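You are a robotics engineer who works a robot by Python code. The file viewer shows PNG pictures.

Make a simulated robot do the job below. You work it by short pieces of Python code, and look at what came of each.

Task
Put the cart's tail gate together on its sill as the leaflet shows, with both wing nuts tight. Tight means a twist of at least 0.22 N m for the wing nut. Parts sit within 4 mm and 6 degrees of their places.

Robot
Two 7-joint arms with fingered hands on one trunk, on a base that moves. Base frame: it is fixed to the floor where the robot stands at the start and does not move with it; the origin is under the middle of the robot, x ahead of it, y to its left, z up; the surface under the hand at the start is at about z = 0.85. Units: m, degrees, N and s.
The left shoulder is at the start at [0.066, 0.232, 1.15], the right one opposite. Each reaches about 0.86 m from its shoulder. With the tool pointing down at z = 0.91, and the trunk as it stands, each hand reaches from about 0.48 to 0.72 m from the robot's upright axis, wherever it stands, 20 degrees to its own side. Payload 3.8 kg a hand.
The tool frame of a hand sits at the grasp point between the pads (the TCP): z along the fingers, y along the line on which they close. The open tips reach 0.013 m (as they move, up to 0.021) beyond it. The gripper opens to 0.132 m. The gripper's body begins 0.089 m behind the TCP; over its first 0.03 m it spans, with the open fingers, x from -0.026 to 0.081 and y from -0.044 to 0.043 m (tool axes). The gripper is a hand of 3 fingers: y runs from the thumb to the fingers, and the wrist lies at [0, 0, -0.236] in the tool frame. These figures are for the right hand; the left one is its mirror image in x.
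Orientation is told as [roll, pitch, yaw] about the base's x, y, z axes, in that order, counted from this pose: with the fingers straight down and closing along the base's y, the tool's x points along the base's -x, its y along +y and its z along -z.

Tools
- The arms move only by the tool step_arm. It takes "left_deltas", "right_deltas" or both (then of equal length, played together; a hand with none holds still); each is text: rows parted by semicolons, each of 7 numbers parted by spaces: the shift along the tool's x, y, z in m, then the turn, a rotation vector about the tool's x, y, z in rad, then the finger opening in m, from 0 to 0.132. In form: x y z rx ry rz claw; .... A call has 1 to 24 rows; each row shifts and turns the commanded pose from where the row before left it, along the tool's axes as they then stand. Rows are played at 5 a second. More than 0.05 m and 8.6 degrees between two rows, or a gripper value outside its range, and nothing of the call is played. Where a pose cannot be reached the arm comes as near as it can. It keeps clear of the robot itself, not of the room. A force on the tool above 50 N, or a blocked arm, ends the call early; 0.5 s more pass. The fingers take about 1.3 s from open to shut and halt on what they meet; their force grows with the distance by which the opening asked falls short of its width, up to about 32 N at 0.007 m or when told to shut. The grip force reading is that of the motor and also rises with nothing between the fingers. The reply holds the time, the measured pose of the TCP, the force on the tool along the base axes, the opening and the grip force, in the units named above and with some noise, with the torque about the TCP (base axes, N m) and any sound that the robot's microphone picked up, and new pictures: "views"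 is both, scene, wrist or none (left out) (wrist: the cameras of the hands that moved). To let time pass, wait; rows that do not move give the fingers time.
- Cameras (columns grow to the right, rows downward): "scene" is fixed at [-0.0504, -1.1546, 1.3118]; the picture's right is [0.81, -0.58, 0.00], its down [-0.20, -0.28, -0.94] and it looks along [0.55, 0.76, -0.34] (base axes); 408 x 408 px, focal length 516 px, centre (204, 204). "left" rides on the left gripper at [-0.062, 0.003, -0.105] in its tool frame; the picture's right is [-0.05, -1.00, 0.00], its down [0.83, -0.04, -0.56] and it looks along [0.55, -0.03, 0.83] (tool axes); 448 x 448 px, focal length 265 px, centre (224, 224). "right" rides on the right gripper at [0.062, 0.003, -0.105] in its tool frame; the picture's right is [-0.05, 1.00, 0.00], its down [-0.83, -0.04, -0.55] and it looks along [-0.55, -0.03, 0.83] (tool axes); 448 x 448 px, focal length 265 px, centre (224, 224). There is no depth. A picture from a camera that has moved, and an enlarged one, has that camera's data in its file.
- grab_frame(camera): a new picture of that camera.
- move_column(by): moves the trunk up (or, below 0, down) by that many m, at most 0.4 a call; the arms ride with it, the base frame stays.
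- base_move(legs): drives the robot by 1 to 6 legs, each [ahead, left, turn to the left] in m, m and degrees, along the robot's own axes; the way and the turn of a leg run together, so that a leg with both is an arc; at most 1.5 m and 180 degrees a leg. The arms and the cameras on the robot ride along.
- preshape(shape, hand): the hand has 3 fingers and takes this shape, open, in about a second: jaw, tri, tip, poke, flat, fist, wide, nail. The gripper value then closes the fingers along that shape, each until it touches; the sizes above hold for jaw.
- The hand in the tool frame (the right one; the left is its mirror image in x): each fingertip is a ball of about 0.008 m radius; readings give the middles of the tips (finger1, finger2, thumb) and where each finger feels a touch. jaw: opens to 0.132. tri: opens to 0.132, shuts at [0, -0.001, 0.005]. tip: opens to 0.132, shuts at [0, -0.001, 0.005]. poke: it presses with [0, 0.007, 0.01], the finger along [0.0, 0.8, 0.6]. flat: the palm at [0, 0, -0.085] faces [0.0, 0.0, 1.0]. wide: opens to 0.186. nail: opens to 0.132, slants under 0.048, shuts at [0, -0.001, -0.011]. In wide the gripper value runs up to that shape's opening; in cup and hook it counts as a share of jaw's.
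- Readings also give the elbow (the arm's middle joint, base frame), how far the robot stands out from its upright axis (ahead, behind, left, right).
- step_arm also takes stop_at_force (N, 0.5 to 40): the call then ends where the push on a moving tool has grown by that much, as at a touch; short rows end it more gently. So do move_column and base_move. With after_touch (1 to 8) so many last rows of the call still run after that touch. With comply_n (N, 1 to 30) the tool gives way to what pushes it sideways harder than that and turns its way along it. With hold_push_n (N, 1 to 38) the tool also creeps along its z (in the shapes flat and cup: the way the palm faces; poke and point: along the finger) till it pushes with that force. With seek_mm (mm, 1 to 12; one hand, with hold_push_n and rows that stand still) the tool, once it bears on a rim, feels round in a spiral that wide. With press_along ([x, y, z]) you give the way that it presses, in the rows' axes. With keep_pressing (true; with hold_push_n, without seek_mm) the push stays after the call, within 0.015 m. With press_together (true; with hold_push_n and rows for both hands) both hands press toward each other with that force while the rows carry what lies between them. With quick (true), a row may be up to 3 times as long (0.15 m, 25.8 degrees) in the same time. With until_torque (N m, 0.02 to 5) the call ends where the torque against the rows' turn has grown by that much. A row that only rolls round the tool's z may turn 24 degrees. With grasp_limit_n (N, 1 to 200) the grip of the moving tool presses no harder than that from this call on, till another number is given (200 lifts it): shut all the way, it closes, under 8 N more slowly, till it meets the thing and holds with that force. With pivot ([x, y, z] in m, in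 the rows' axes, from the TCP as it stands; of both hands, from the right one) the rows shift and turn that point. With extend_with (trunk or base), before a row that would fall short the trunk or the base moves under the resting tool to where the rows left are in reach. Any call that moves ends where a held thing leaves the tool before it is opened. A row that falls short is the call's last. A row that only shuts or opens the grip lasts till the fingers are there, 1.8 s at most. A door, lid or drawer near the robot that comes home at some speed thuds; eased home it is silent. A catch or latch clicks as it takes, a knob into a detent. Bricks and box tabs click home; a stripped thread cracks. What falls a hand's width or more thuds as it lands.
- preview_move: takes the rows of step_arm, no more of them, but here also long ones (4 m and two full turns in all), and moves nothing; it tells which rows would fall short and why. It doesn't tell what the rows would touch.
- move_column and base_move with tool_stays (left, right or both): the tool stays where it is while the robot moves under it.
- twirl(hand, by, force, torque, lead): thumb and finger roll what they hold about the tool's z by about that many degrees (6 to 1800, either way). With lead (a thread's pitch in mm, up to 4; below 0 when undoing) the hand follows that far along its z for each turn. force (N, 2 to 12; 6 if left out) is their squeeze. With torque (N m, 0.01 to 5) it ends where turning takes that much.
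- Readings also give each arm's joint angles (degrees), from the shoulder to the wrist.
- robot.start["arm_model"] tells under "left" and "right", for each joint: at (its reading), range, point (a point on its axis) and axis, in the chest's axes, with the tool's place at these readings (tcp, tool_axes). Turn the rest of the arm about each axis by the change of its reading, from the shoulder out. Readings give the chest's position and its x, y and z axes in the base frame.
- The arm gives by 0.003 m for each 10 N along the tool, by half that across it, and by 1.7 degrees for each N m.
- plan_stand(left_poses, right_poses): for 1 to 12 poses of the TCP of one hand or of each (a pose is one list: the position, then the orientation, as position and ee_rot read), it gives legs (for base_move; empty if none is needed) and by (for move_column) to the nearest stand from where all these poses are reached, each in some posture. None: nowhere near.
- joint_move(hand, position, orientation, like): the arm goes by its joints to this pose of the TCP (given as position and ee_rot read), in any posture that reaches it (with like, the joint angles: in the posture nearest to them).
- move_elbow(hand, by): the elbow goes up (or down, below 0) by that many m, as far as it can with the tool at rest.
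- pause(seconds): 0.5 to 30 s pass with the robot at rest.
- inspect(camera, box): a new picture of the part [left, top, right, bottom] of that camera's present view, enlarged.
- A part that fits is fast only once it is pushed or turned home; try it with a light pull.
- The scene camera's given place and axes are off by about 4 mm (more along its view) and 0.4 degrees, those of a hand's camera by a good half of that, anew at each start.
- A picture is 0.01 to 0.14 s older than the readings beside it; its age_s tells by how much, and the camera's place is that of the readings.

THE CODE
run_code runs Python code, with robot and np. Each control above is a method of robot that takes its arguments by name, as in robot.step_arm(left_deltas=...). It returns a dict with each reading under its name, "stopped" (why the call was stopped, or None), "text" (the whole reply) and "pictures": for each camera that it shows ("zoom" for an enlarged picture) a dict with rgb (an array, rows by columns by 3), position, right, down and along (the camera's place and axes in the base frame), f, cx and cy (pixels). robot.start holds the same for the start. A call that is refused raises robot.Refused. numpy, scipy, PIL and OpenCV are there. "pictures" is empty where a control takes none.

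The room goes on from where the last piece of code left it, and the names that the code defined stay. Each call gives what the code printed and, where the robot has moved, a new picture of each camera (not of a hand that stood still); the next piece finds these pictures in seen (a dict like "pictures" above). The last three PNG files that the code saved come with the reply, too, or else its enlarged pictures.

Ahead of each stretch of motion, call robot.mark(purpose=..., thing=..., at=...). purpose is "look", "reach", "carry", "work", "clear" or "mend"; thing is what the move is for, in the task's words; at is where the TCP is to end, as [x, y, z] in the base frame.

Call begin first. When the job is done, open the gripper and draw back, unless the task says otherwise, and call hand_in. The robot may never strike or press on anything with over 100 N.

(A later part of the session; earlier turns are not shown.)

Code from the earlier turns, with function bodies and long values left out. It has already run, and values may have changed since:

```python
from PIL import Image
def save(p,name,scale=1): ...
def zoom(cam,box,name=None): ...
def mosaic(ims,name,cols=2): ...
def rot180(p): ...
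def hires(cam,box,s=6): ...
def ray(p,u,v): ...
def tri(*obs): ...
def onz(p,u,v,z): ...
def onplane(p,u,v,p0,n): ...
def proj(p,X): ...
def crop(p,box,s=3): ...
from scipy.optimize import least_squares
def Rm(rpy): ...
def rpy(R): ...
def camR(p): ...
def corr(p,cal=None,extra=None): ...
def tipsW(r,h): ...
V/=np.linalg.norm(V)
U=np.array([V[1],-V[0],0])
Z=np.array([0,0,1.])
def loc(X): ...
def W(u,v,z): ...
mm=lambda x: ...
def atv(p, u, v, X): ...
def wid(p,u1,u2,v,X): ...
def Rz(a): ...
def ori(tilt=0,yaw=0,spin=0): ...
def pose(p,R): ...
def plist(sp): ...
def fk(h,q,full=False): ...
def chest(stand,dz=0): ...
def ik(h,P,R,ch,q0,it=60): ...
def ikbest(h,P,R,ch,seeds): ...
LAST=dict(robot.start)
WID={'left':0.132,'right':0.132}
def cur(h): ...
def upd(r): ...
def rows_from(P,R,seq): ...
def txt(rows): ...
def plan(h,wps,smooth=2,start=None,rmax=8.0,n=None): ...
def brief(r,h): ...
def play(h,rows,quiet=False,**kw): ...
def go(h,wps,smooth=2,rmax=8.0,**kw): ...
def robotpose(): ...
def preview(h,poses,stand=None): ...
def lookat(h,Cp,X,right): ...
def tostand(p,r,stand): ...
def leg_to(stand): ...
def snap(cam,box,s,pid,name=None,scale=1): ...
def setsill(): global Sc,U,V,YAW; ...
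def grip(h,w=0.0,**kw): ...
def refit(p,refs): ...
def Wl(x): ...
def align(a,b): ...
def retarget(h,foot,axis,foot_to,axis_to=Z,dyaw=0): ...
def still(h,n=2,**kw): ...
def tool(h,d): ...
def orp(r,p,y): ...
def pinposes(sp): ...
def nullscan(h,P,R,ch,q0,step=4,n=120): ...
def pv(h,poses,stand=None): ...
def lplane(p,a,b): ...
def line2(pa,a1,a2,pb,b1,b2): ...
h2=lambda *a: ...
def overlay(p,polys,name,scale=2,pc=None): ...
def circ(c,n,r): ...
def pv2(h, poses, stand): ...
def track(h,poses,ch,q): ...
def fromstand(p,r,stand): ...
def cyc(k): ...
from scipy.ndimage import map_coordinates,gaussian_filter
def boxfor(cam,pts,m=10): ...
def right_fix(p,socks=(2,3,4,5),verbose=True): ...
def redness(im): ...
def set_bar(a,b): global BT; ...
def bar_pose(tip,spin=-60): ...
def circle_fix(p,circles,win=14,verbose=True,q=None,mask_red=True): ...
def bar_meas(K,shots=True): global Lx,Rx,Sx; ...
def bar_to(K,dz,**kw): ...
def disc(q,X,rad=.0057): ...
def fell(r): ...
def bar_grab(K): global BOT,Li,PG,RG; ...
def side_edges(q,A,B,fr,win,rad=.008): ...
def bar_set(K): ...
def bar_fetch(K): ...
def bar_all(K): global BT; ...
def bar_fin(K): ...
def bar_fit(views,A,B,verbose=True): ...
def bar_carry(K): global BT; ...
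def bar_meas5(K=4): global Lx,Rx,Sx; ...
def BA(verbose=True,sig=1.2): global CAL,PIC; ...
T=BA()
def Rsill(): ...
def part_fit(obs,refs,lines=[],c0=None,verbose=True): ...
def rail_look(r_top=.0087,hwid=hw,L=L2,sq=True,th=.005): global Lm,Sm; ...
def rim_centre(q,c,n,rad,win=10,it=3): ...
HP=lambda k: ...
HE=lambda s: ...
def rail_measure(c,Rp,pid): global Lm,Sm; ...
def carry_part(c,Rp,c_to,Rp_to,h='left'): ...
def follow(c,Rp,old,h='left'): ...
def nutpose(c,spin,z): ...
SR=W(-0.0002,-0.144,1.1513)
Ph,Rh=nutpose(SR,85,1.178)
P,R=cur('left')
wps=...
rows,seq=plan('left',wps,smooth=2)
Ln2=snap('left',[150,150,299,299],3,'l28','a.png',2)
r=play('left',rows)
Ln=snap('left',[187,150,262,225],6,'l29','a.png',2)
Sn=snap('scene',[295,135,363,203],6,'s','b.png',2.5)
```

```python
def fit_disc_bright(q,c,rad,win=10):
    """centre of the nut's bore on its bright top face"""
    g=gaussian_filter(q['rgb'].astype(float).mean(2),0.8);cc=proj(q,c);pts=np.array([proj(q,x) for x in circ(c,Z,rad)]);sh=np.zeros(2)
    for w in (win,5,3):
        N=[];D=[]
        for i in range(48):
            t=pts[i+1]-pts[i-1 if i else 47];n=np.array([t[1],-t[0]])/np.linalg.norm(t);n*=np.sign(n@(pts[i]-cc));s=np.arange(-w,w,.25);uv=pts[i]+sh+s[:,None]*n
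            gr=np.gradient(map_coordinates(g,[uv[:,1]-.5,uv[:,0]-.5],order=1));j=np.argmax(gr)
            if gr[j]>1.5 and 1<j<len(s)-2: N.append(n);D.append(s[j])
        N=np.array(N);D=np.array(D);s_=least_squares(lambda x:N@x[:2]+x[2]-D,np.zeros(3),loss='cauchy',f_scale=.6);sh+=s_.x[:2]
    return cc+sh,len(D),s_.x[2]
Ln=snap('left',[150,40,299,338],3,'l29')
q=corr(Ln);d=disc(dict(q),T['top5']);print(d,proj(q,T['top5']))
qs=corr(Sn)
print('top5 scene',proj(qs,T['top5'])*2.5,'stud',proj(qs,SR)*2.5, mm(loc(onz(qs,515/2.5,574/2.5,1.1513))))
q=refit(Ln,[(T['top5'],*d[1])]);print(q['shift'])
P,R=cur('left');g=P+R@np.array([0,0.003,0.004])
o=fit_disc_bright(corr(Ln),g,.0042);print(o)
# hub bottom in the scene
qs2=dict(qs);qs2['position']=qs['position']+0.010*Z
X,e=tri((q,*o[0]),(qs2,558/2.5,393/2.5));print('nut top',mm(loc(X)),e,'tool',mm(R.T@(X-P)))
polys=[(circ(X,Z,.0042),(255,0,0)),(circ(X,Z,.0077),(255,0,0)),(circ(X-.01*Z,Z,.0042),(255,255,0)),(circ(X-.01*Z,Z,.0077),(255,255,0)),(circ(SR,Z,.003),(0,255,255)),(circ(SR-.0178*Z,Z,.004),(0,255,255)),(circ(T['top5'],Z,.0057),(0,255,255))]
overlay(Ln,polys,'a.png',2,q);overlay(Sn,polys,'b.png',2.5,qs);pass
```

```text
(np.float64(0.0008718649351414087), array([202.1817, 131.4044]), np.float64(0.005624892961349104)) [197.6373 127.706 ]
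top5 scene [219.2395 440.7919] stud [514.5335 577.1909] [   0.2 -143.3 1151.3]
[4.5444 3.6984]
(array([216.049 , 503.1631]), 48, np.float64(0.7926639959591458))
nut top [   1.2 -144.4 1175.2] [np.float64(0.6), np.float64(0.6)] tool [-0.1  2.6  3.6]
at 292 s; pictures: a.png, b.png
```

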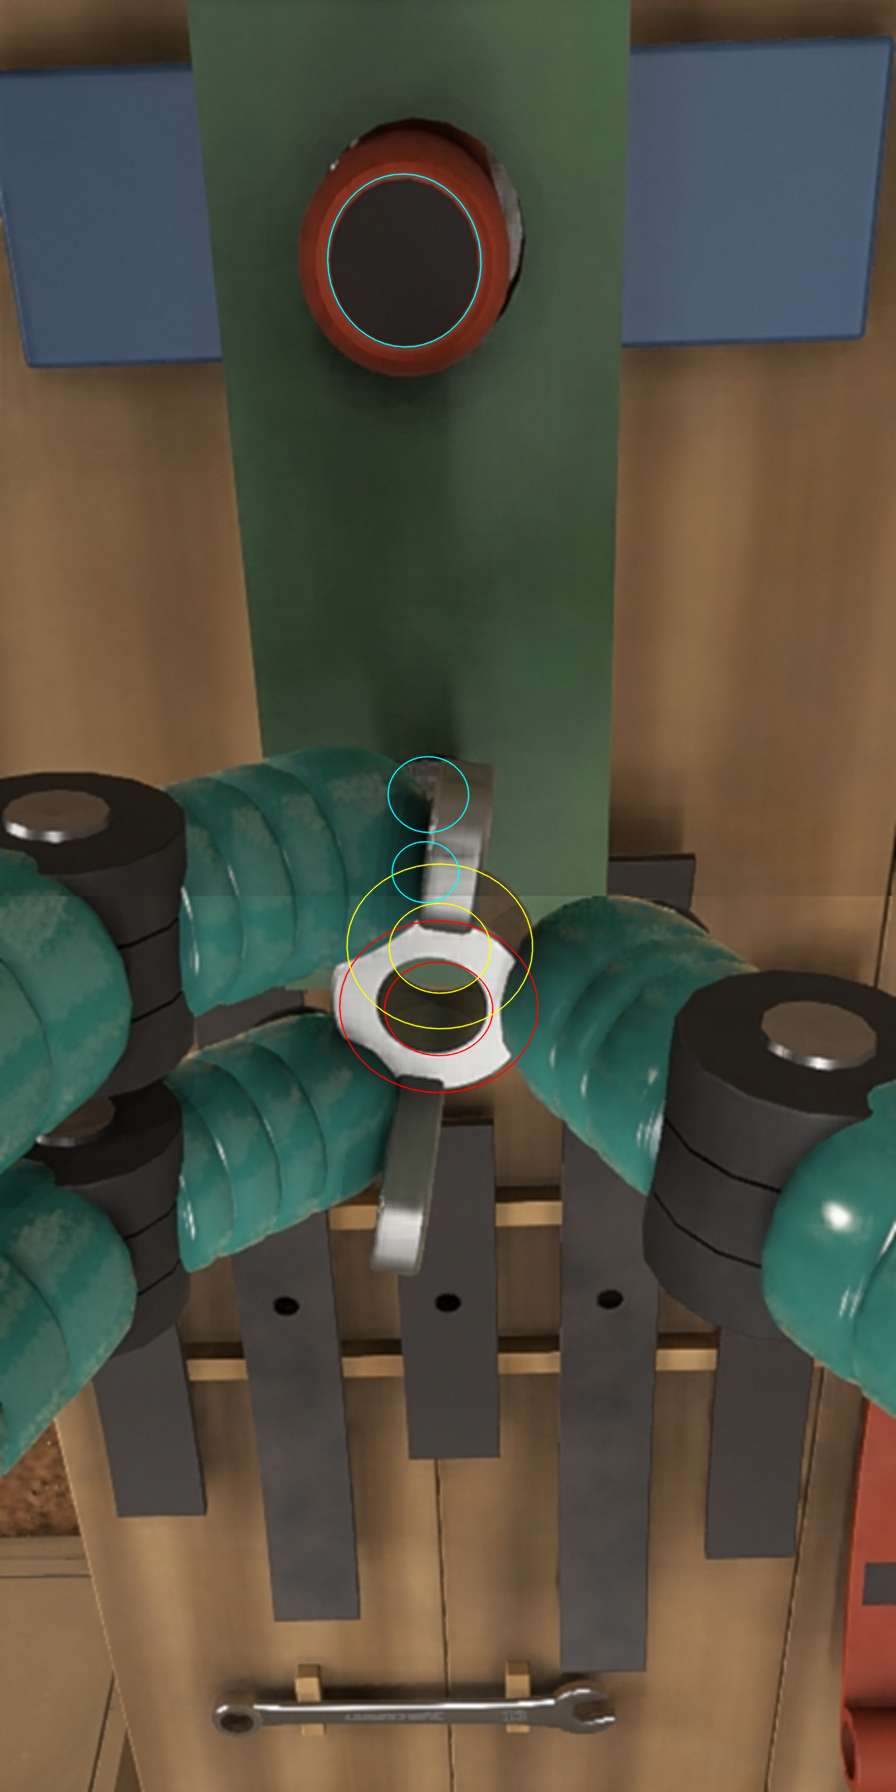

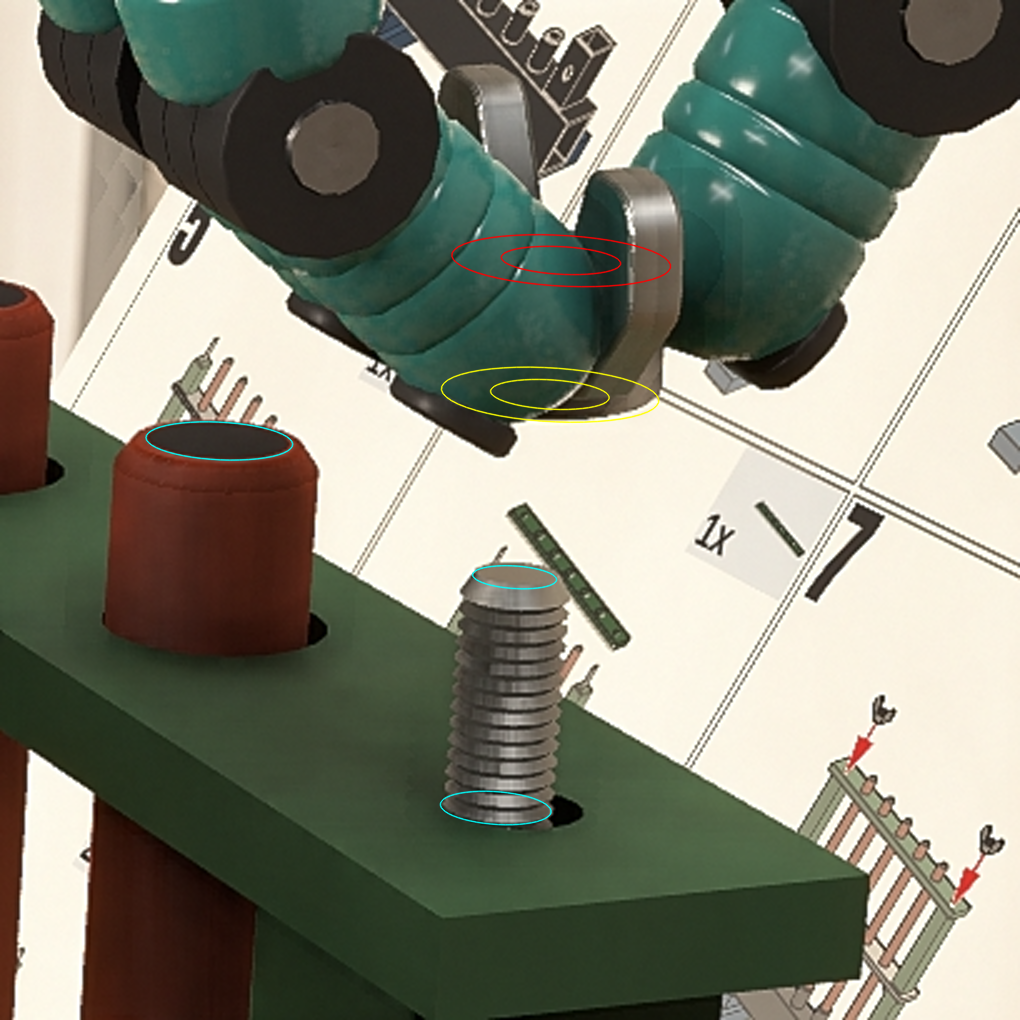

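```python
SR=W(-0.0001,-0.1439,1.1513)
NT=np.array([-0.0001,0.0026,0.0036])
P,R=cur('left');Rh=ori(0,0,85.2)
Xb=X-0.010*Z+0.0004*U
Pt,Rt=retarget('left',Xb,-R[:,2],SR+0.0035*Z)
r=go('left',[(Pt,Rt,0.0,0.0035)],smooth=1,stop_at_force=2)
def nut_look(stud,top,sbox,pid):
    global Ln,Sn,q,qs,o
    Ln=snap('left',[150,40,299,338],3,pid);Sn=snap('scene',sbox,6,'s');qs=corr(Sn)
    q=corr(Ln);d=disc(dict(q),top)
    if d: q=refit(Ln,[(top,*d[1])]);print('shift',q['shift'])
    P,R=cur('left');g=P+R@NT;o=fit_disc_bright(corr(Ln),g,.0042);print(o)
    X=onz(q,*o[0],g[2]);print('nut top (wrist)',mm(loc(X)),'minus stud',mm(loc(X)-loc(stud)))
    polys=[(circ(X,Z,.0042),(255,0,0)),(circ(X,Z,.0077),(255,0,0)),(circ(X-.01*Z,Z,.0042),(255,255,0)),(circ(X-.01*Z,Z,.0077),(255,255,0)),(circ(stud,Z,.003),(0,255,255)),(circ(stud-.0178*Z,Z,.004),(0,255,255)),(circ(top,Z,.0057),(0,255,255))]
    im=overlay(Ln,polys,'a.png',3,q);Image.fromarray(im[1000:2000,150:1150]).save('a.png');overlay(Sn,polys,'b.png',2.5,qs);return X
X=nut_look(SR,T['top5'],[295,135,363,203],'l30')
```

```text
t 293.8 stop None left loc [   2.5 -143.8 1169.1] rpy [ 0.   0.2 85.2] w 0.0059 gf 6.3 F(uvz) [0.6 0.  0. ] T [ 0.03 -0.02  0.01] q [134.0, 1.8, -90.4, 30.9, -52.3, 99.4, 53.8]
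    left_touch : [[-0.0079, 0.006, 0.0056], [0.009, 0.0077, 0.0047], [0.0003, -0.0048, 0.0041]]
    left joints allow a turn about the tool's z of : [230.0, -120.0]
shift [12.3096 10.5059]
(array([216.0744, 503.2737]), 48, np.float64(0.29240189928235083))
nut top (wrist) [  -1.1 -142.8 1165.5] minus stud [-1.   1.1 14.2]
at 294 s; pictures: scene, left, a.png, b.png
```

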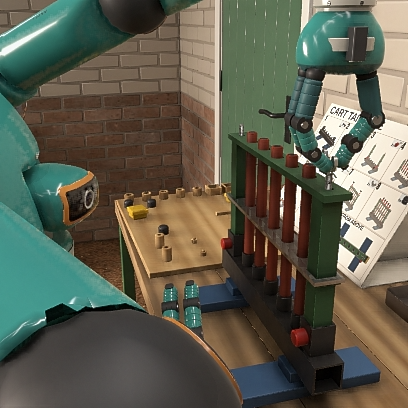

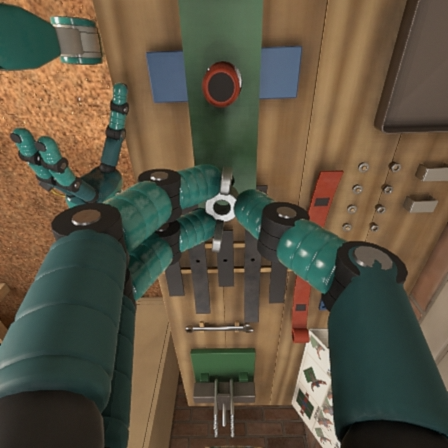

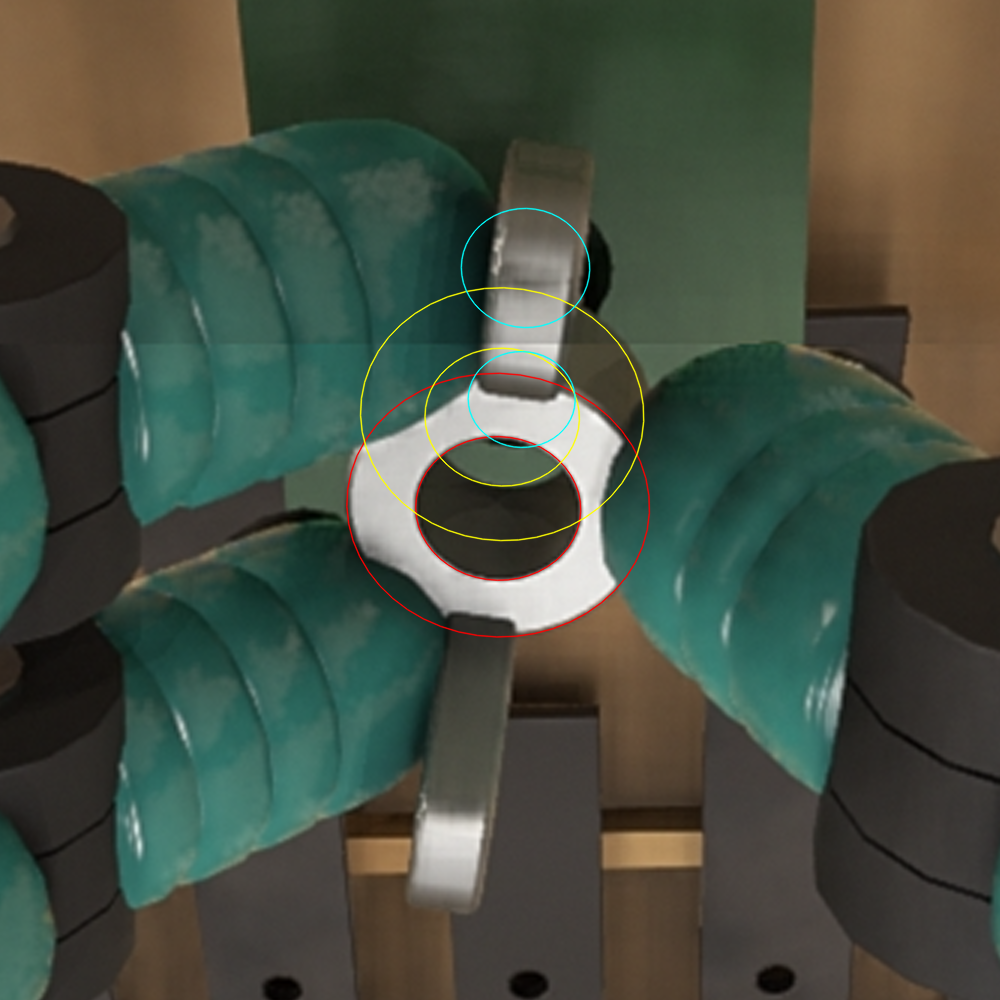

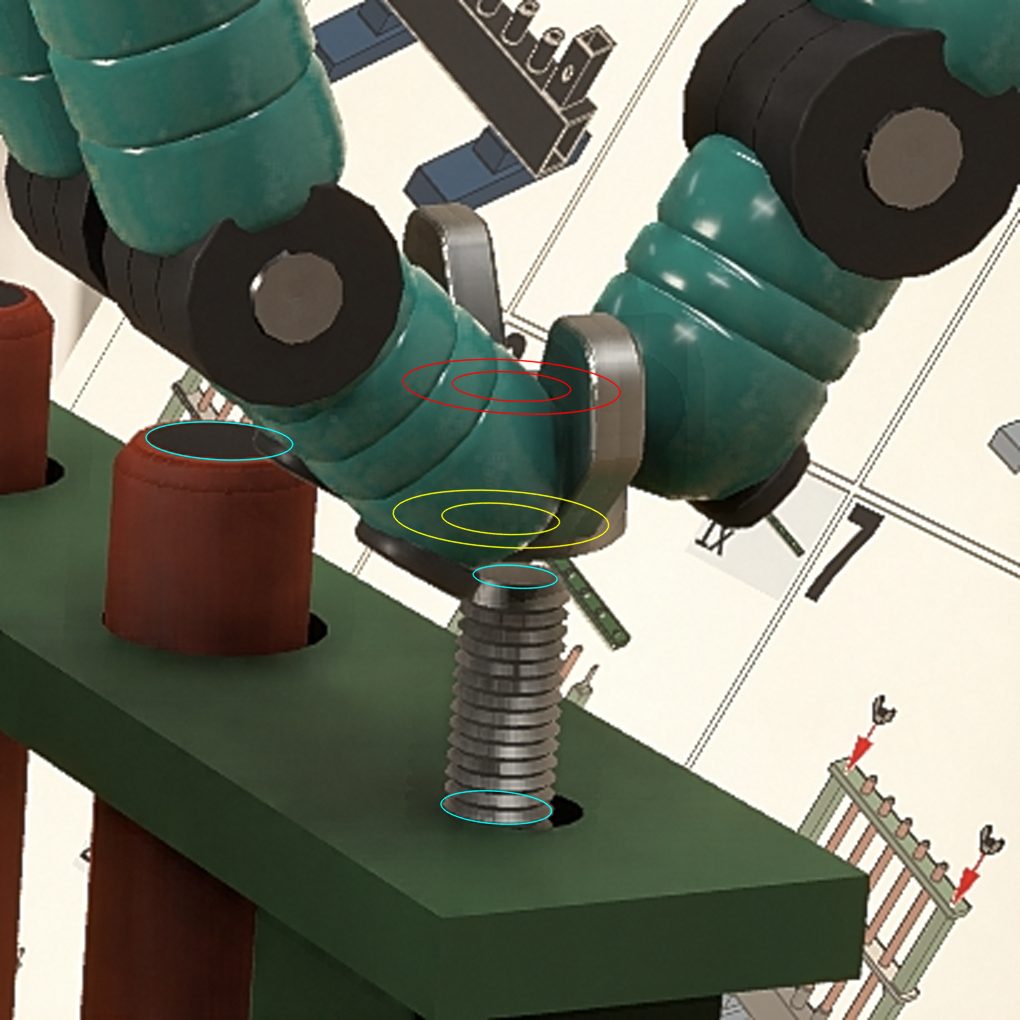

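```python
P,R=cur('left')
r=go('left',[(P-0.012*Z+0.0002*U-0.0003*V,R,0.0,0.0015)],smooth=0.5,stop_at_force=2)
X=nut_look(SR,T['top5'],[295,135,363,203],'l31')
```

```text
t 296.0 stop None left loc [   1.5 -144.5 1157.1] rpy [ 0.1  0.2 85.2] w 0.005 gf 6.4 F(uvz) [ 0.4  0.1 -0.1] T [-0.01 -0.01 -0.02] q [133.1, 2.5, -90.6, 33.8, -52.6, 97.5, 55.2]
    left_touch : [[-0.0082, 0.0059, 0.0054], [0.009, 0.0071, 0.0055], [0.0005, -0.0049, 0.0047]]
    left joints allow a turn about the tool's z of : [230.0, -120.0]
shift [5.6145 0.1083]
(array([219.2895, 502.8523]), 48, np.float64(0.3174702368249636))
nut top (wrist) [  -0.7 -144.4 1153.5] minus stud [-0.6 -0.5  2.2]
at 296 s; pictures: scene, left, a.png, b.png
```

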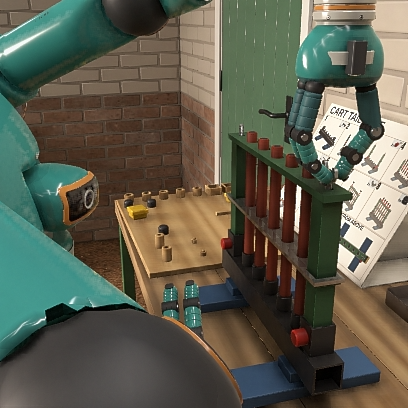

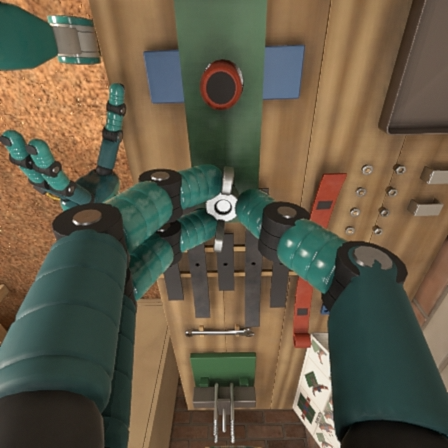

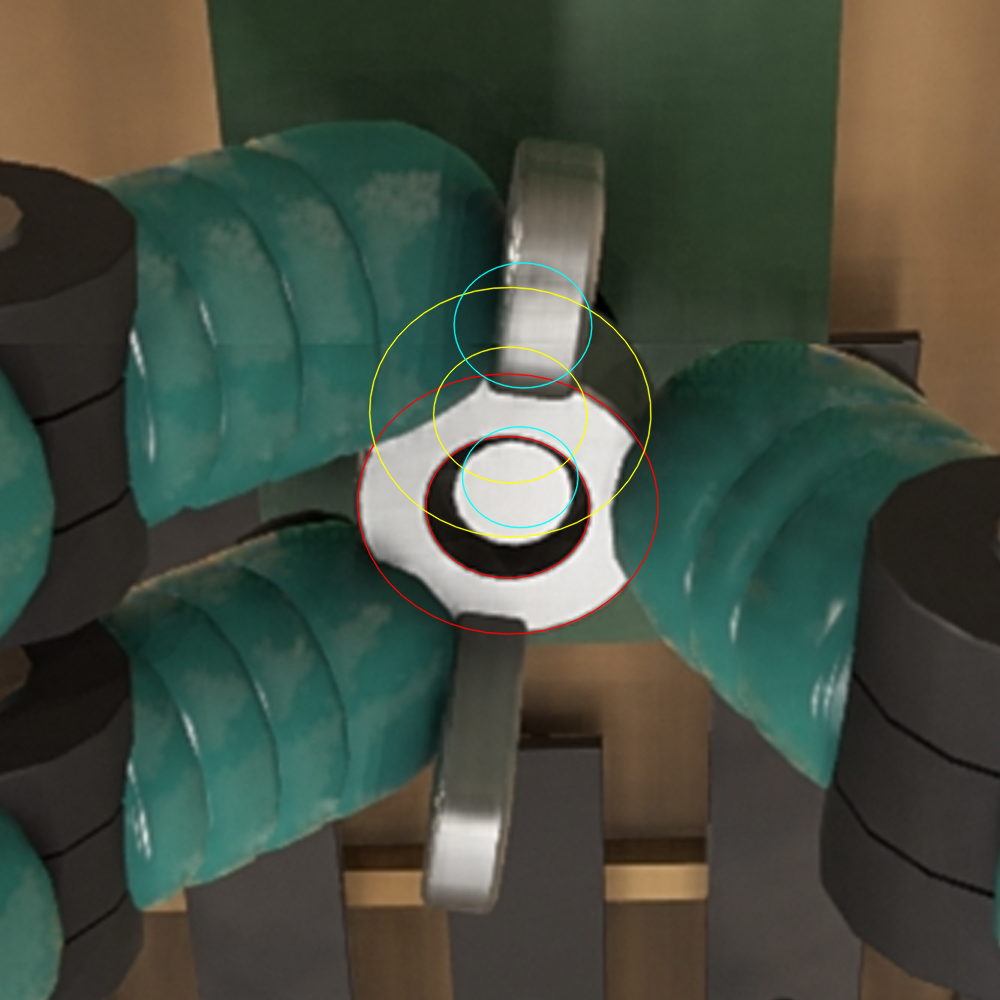

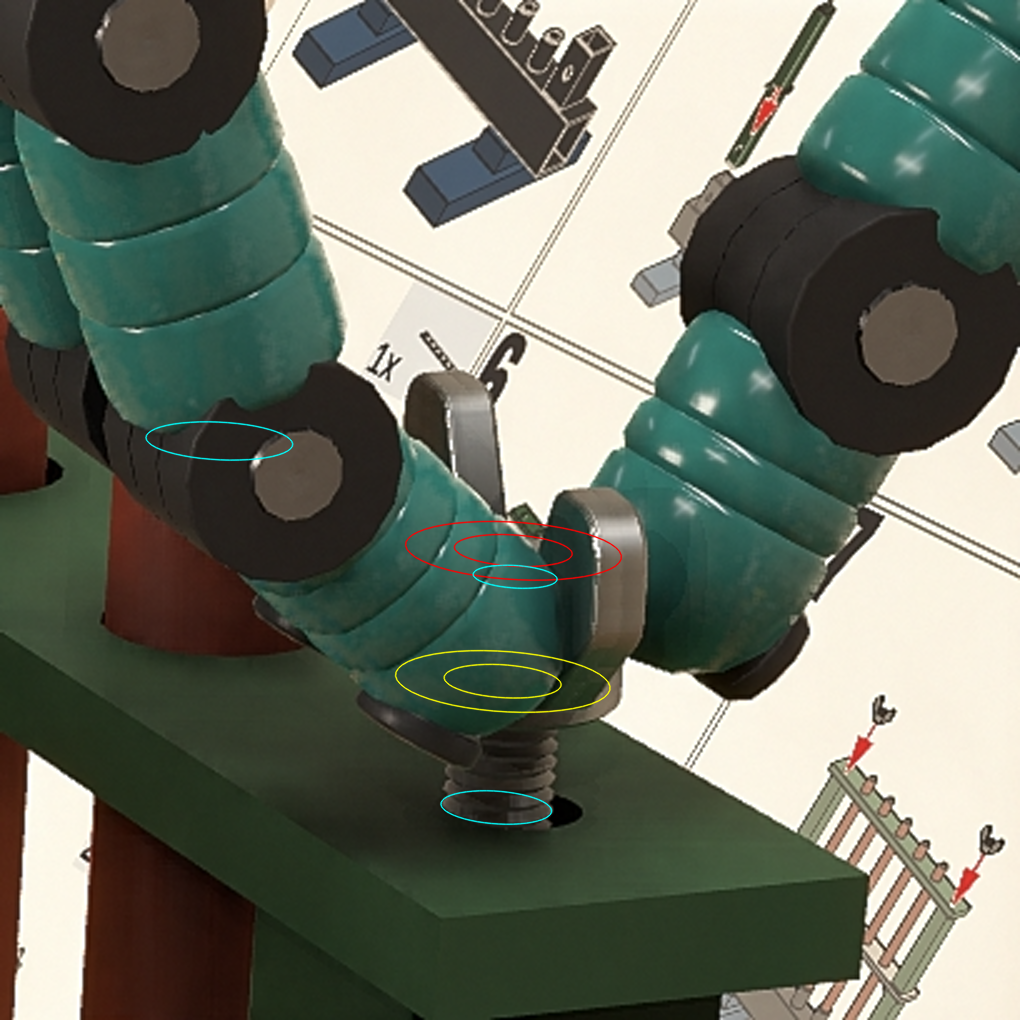

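```python
P,R=cur('left')
r=go('left',[(P-0.0095*Z,R,0.0,0.0012)],smooth=0.5,stop_at_force=2)
X=nut_look(SR,T['top5'],[295,135,363,203],'l32')
```

```text
t 298.0 stop stopped in row 7 (left hand): the force on the tool changed by as much as was asked; the commanded pose now lies on the row's line, as far along as the tool got left loc [   1.3 -144.5 1154. ] rpy [ 0.1  0.2 85.2] w 0.0062 gf 7.9 F(uvz) [ 1.7 -0.5  0.2] T [-0.01  0.02  0.01] q [132.8, 3.3, -90.7, 35.9, -52.7, 96.6, 56.0]
    left_touch : [[-0.0083, 0.0049, 0.0049], [0.0097, 0.0071, 0.005], [0.0023, -0.006, 0.0034]]
    left joints allow a turn about the tool's z of : [230.0, -120.0]
    stopped in row 7 (left hand) : the force on the tool changed by as much as was asked; the commanded pose now lies on the row's line, as far along as the tool got
shift [11.749  -4.1345]
(array([220.7788, 505.3903]), 38, np.float64(0.5801613711404686))
nut top (wrist) [  -1.  -143.8 1150.4] minus stud [-0.9  0.1 -0.9]
at 298 s; pictures: scene, left, a.png, b.png
```

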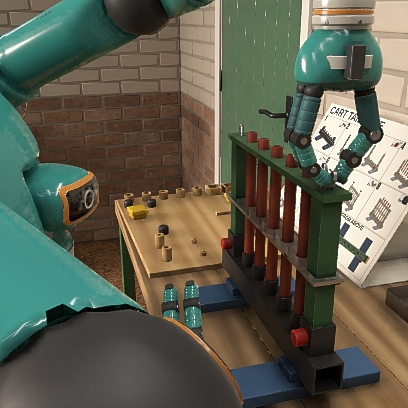

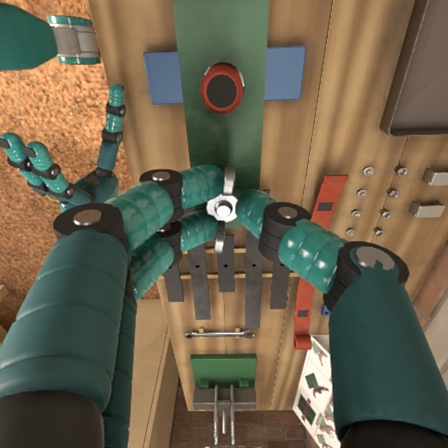

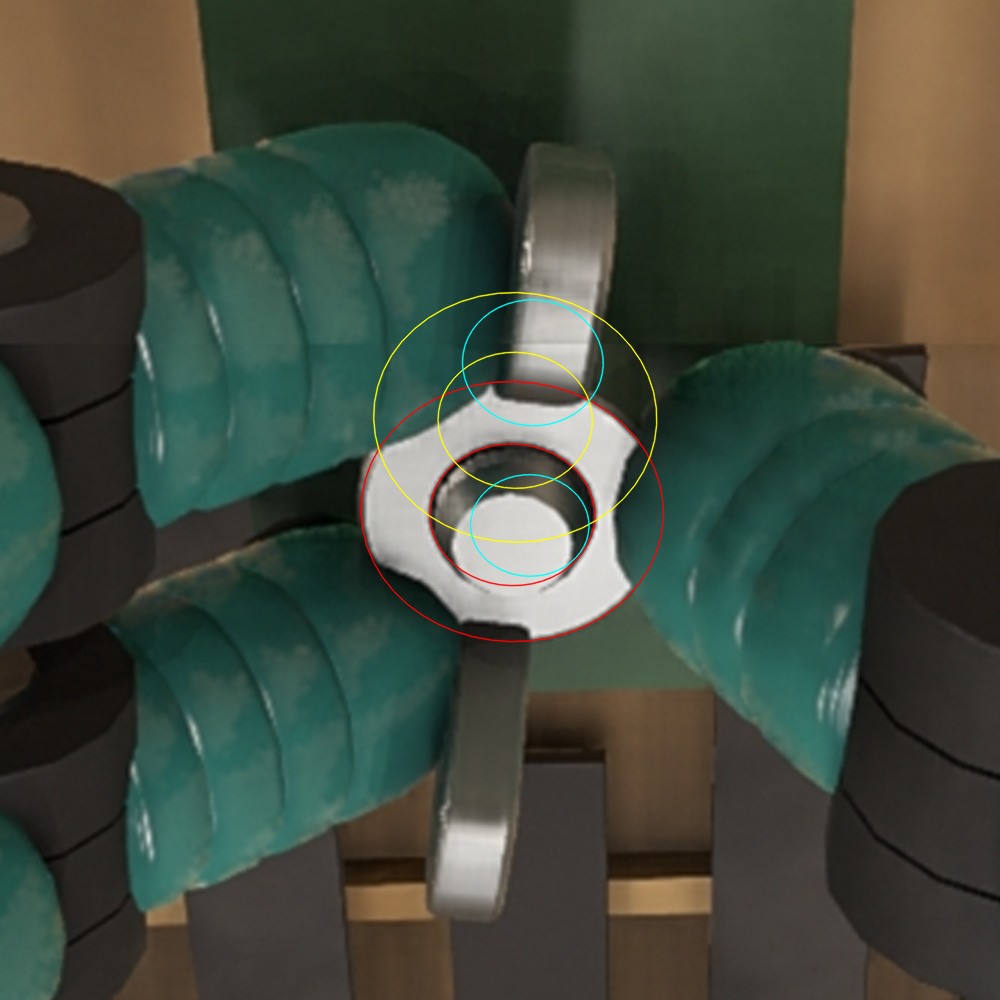

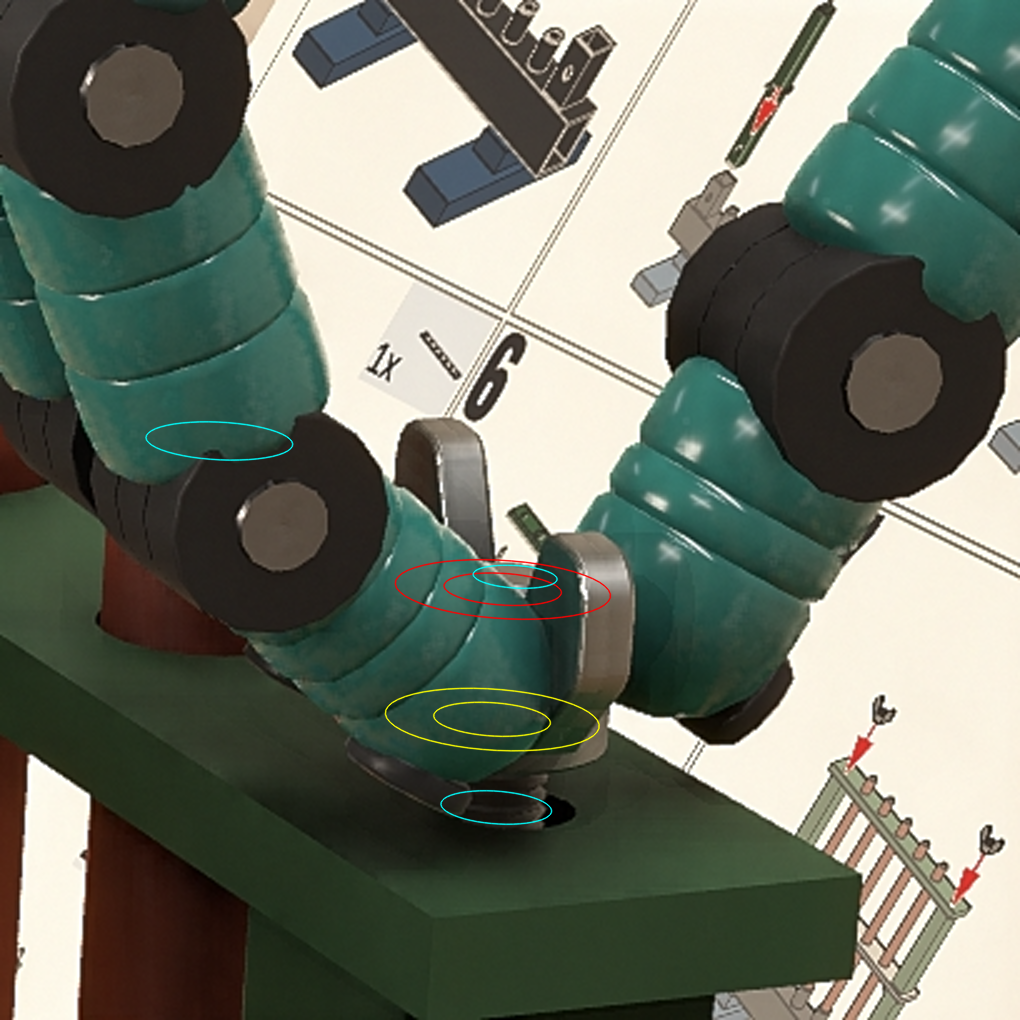

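```python
robot.mark(purpose='work',thing='wing nut',at=[float(x) for x in cur('left')[0]])
Sn0=Sn
def turn_rows(deg,w,step=18,first=None,lead=0.0):
    n=int(np.ceil(abs(deg)/step))+1;wts=np.ones(n);wts[0]=wts[-1]=.5;wts*=deg/wts.sum()
    rows=[[0,0,lead*a/360,0,0,np.radians(a),w] for a in wts]
    if first is not None: rows=[list(first)+[0,0,0,w]]+rows
    return rows
rows=turn_rows(216,0.0,first=tool('left',0.001*U))
try:
    r=play('left',rows,pivot=[0,0.0025,0],hold_push_n=2,until_torque=0.12)
except robot.Refused as e: print('refused',e)
Ln=snap('left',[150,150,299,299],3,'l33','a.png',2);Sn=snap('scene',[295,135,363,203],6,'s','b.png',2.5)
```

```text
t 301.3 stop None left loc [  -2.5 -140.9 1152.9] rpy [   0.3   -0.1 -131.1] w 0.0065 gf 8.4 F(uvz) [ 0.2 -1.2  1.5] T [-0.02  0.02  0.06] q [126.2, 4.1, -72.1, 39.9, -71.6, 101.8, -154.9]
    left_touch : [[-0.0104, 0.0066, 0.0046], [0.0077, 0.007, 0.0048], [-0.0004, -0.0045, 0.0037]]
    left joints allow a turn about the tool's z of : [10.0, -340.0]
at 301 s; pictures: scene, left, a.png, b.png
```

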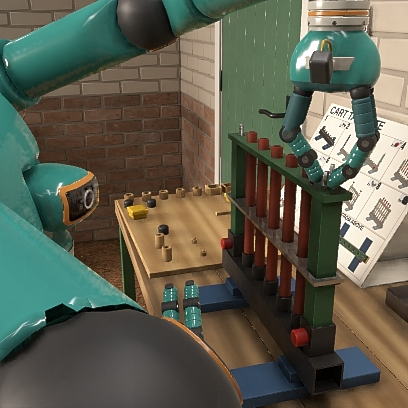

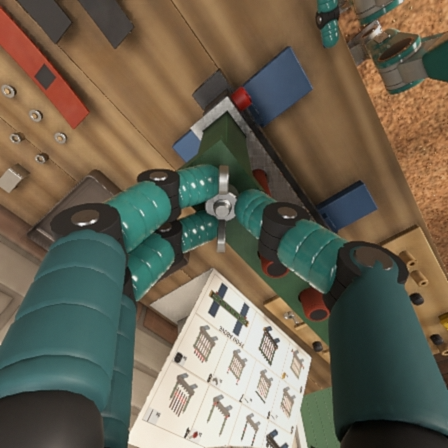

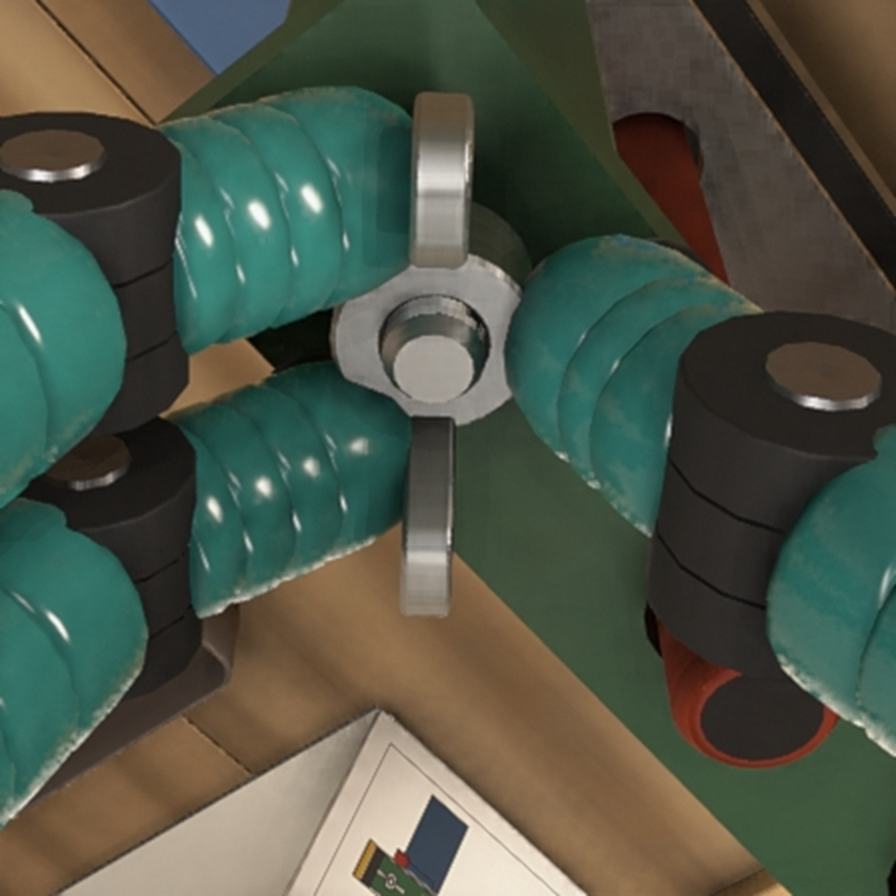

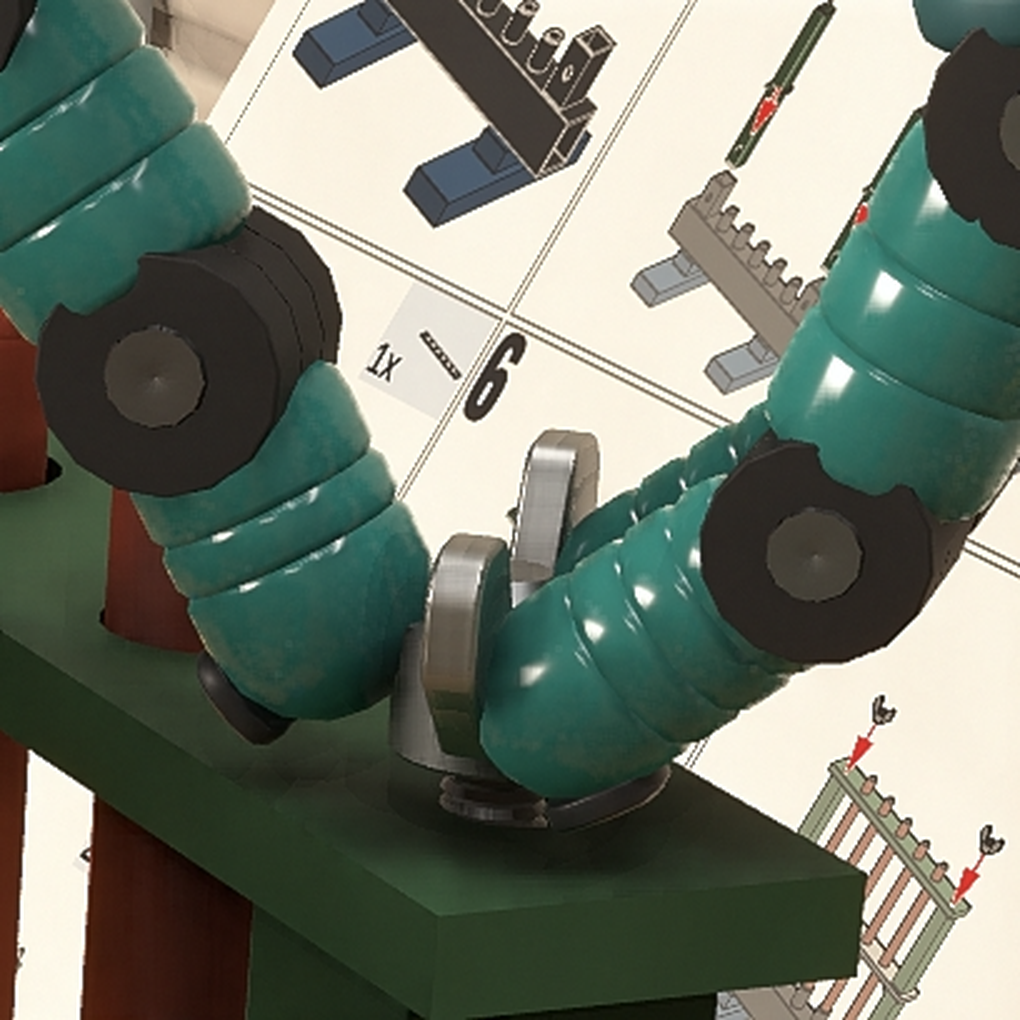

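```python
TH=np.array([0,-0.0485,0.004])   # thumb tip at opening 0.08
def thumbpose(stud,ang,rho,z,spin):
    R=ori(0,0,spin);p=np.array([stud[0],stud[1],z])+rho*(np.cos(np.radians(ang))*U+np.sin(np.radians(ang))*V)
    return p-R@TH,R
P,R=cur('left')
Pa,Ra=thumbpose(SR,-45,0.021,1.176,80)
robot.mark(purpose='work',thing='wing nut',at=[float(x) for x in thumbpose(SR,-45,0.021,1.1515,80)[0]])
top=P.copy();top[2]=1.18
wps=[(top,ori(0,0,-128),0.06,0.012),(0.7*top+0.3*Pa,ori(0,0,-25),0.08,0.02),(Pa,Ra,0.08,0.02)]
WID['left']=0.02
rows,seq=plan('left',wps,smooth=1.5,rmax=20)
rows=[[0,0,0,0,0,0,0.02]]+rows
print(len(rows),[(int(mm(loc(p))[2]),round(np.degrees(r_[5]))) for (p,_,_),r_ in zip(seq,rows[1:])])
print(pv('left',[(p,r_) for p,r_,w in seq[::2]]+[thumbpose(SR,a,0.023,1.1515,80) for a in range(-45,-420,-45)]))
```

```text
16 [(1156, 0), (1166, -1), (1176, -4), (1180, -13), (1180, -19), (1180, -19), (1180, -19), (1180, -19), (1180, -19), (1180, -19), (1180, -19), (1180, -19), (1180, -19), (1180, -16), (1180, -6)]
every row is in reach
at 301 s; pictures: scene
```

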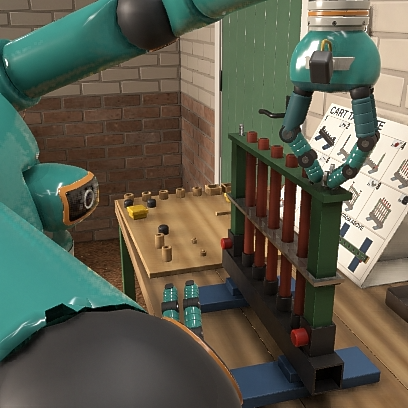

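```python
r=play('left',rows,quick=True)
print(mm([loc(x) for x in tipsW(LAST,'left')]),LAST['left_fingertips'])
Ln=snap('left',[150,75,448,373],3,'l34','a.png',1);Sn=snap('scene',[295,135,363,203],6,'s')
qs=corr(Sn)
polys=[(circ(W(-0.0001,-0.1439,z),Z,.0077),c_) for z,c_ in [(1.1335,(0,255,255)),(1.138,(255,255,0)),(1.148,(255,0,0))]]
overlay(Sn,polys,'b.png',2.5,qs);pass
```

```text
t 305.9 stop None left loc [ -32.2 -152.  1179. ] rpy [ 0.  -0.3 80.1] w 0.0793 gf 0.1 F(uvz) [-0.5  0.7  0.1] T [-0.03 -0.   -0.01] q [134.6, 4.9, -83.4, 41.3, -56.3, 99.2, 57.5]
    left joints allow a turn about the tool's z of : [230.0, -120.0]
[[ -76.8 -132.6 1173.1]
 [ -80.7 -155.2 1174.1]
 [  16.6 -160.7 1173.9]] [[-0.0114, 0.0473, 0.006], [0.0115, 0.0473, 0.0048], [0.0002, -0.0495, 0.0051]]
at 306 s; pictures: scene, left, a.png, b.png
```

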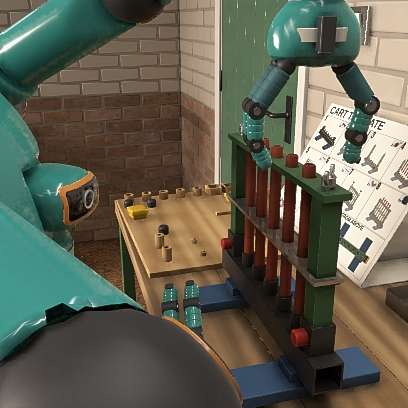

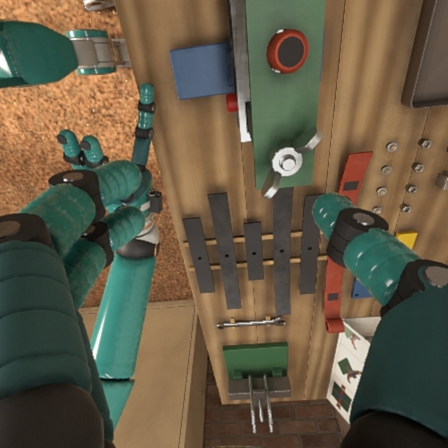

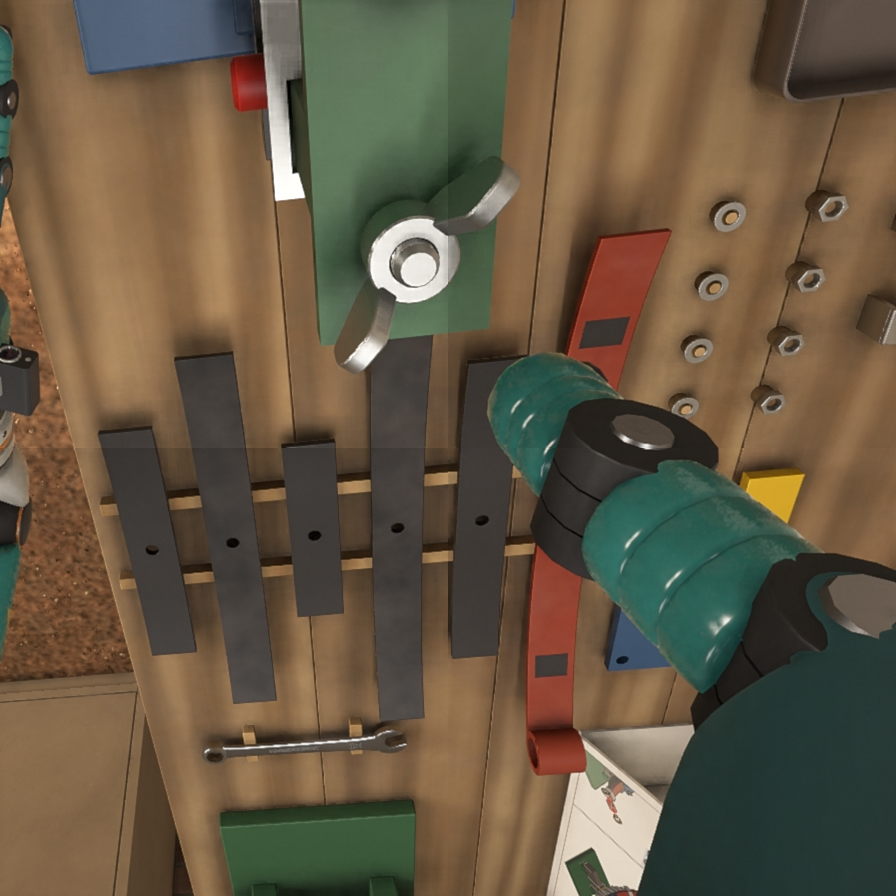

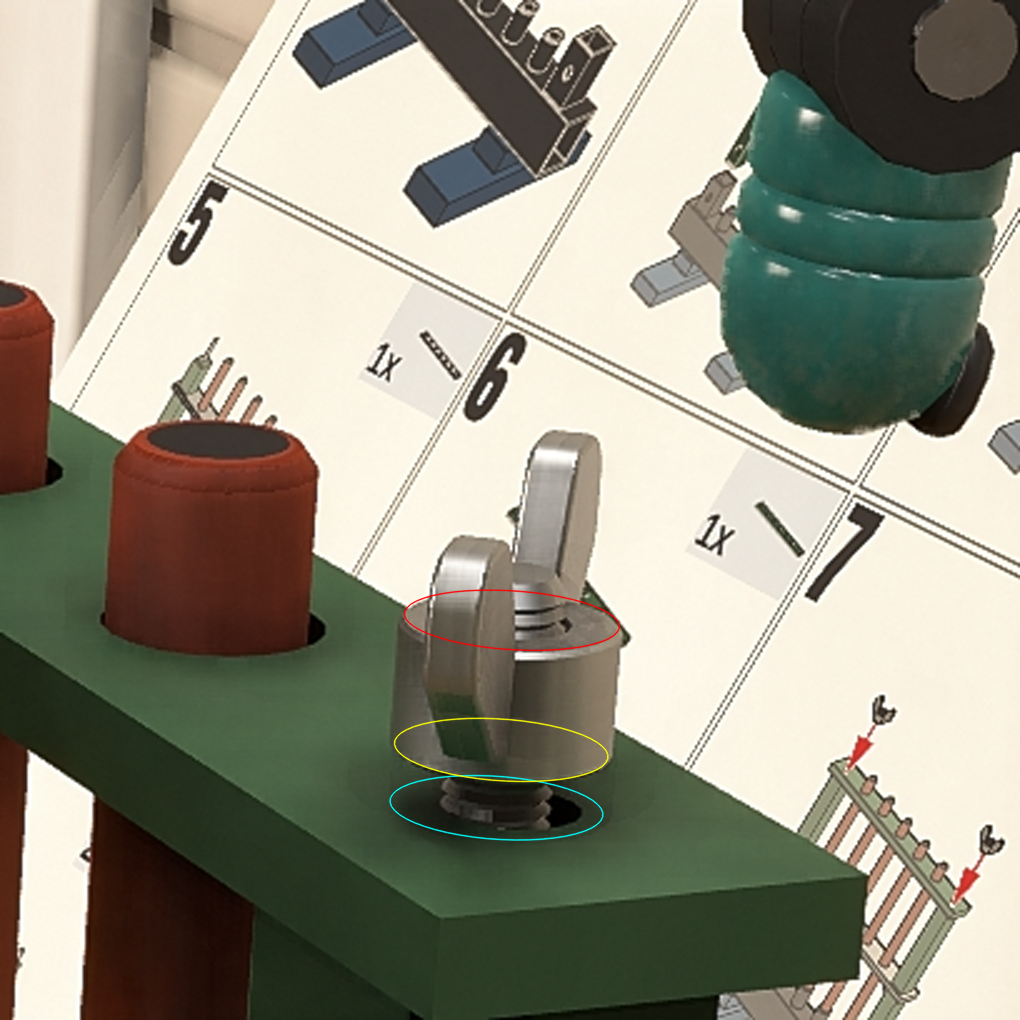

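```python
TH=np.array([0,-0.049,0.0045])
def circle_rows(stud,a0,a1,spin,start,rho=0.0225,z=1.152,z1=None,step=34,pre=()):
    n=int(np.ceil(abs(a1-a0)/step))+1;w=np.ones(n);w[0]=.5;w[-1]=.5;cs=np.cumsum(w)/w.sum();z1=z if z1 is None else z1
    seq=[(*thumbpose(stud,a,r_,zz,spin),0.08) for a,r_,zz in pre]
    for k,f in enumerate(cs):
        rr=rho if k<n-2 else rho-0.0007*(k-n+3)
        seq.append((*thumbpose(stud,a0+(a1-a0)*f,rr,z+(z1-z)*f,spin),0.08))
    return rows_from(*start,seq),seq
P,R=cur('left');start=((P+Pa)/2,Ra)
rows,seq=circle_rows(SR,-60,-100-720,80,start,z=1.1525,z1=1.1508,step=36,pre=[(-45,.021,1.169),(-46,.021,1.160),(-50,.0215,1.154)])
print(len(rows))
r=play('left',rows[:3]+rows[3:24],quiet=False) if len(rows)<=24 else None
if r is None:
    rows,seq=circle_rows(SR,-60,-100-640,80,start,z=1.1525,z1=1.151,step=34.1,pre=[(-45,.021,1.169),(-46,.021,1.160),(-50,.0215,1.154)]);print(len(rows))
    r=play('left',rows)
CMD=seq[-1][:2]
tp=tipsW(LAST,'left')[2];d=loc(tp)-loc(SR);print('thumb',mm(d),np.degrees(np.arctan2(d[1],d[0])))
Ln=snap('left',[150,75,448,373],3,'l35','a.png',1);Sn=snap('scene',[295,135,363,203],6,'s')
polys=[(circ(W(-0.0001,-0.1439,z),Z,.008),c_) for z,c_ in [(1.1335,(0,255,255)),(1.138,(255,255,0))]]
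overlay(Sn,polys,'b.png',2.5,corr(Sn));pass
```

```text
26
24
t 311.0 stop None left loc [ -29.  -143.  1154.8] rpy [ 0.  -0.5 80.1] w 0.0794 gf 0.1 F(uvz) [ 1.4  2.1 -0.1] T [ 0.   -0.01  0.06] q [132.0, 7.8, -84.8, 48.6, -56.6, 95.4, 59.7]
    left_touch : [None, None, [0.0069, -0.044, 0.0029]]
    left joints allow a turn about the tool's z of : [230.0, -120.0]
thumb [19.2 -7.2 -0.3] -20.54299639362552
at 311 s; pictures: scene, left, a.png, b.png
```

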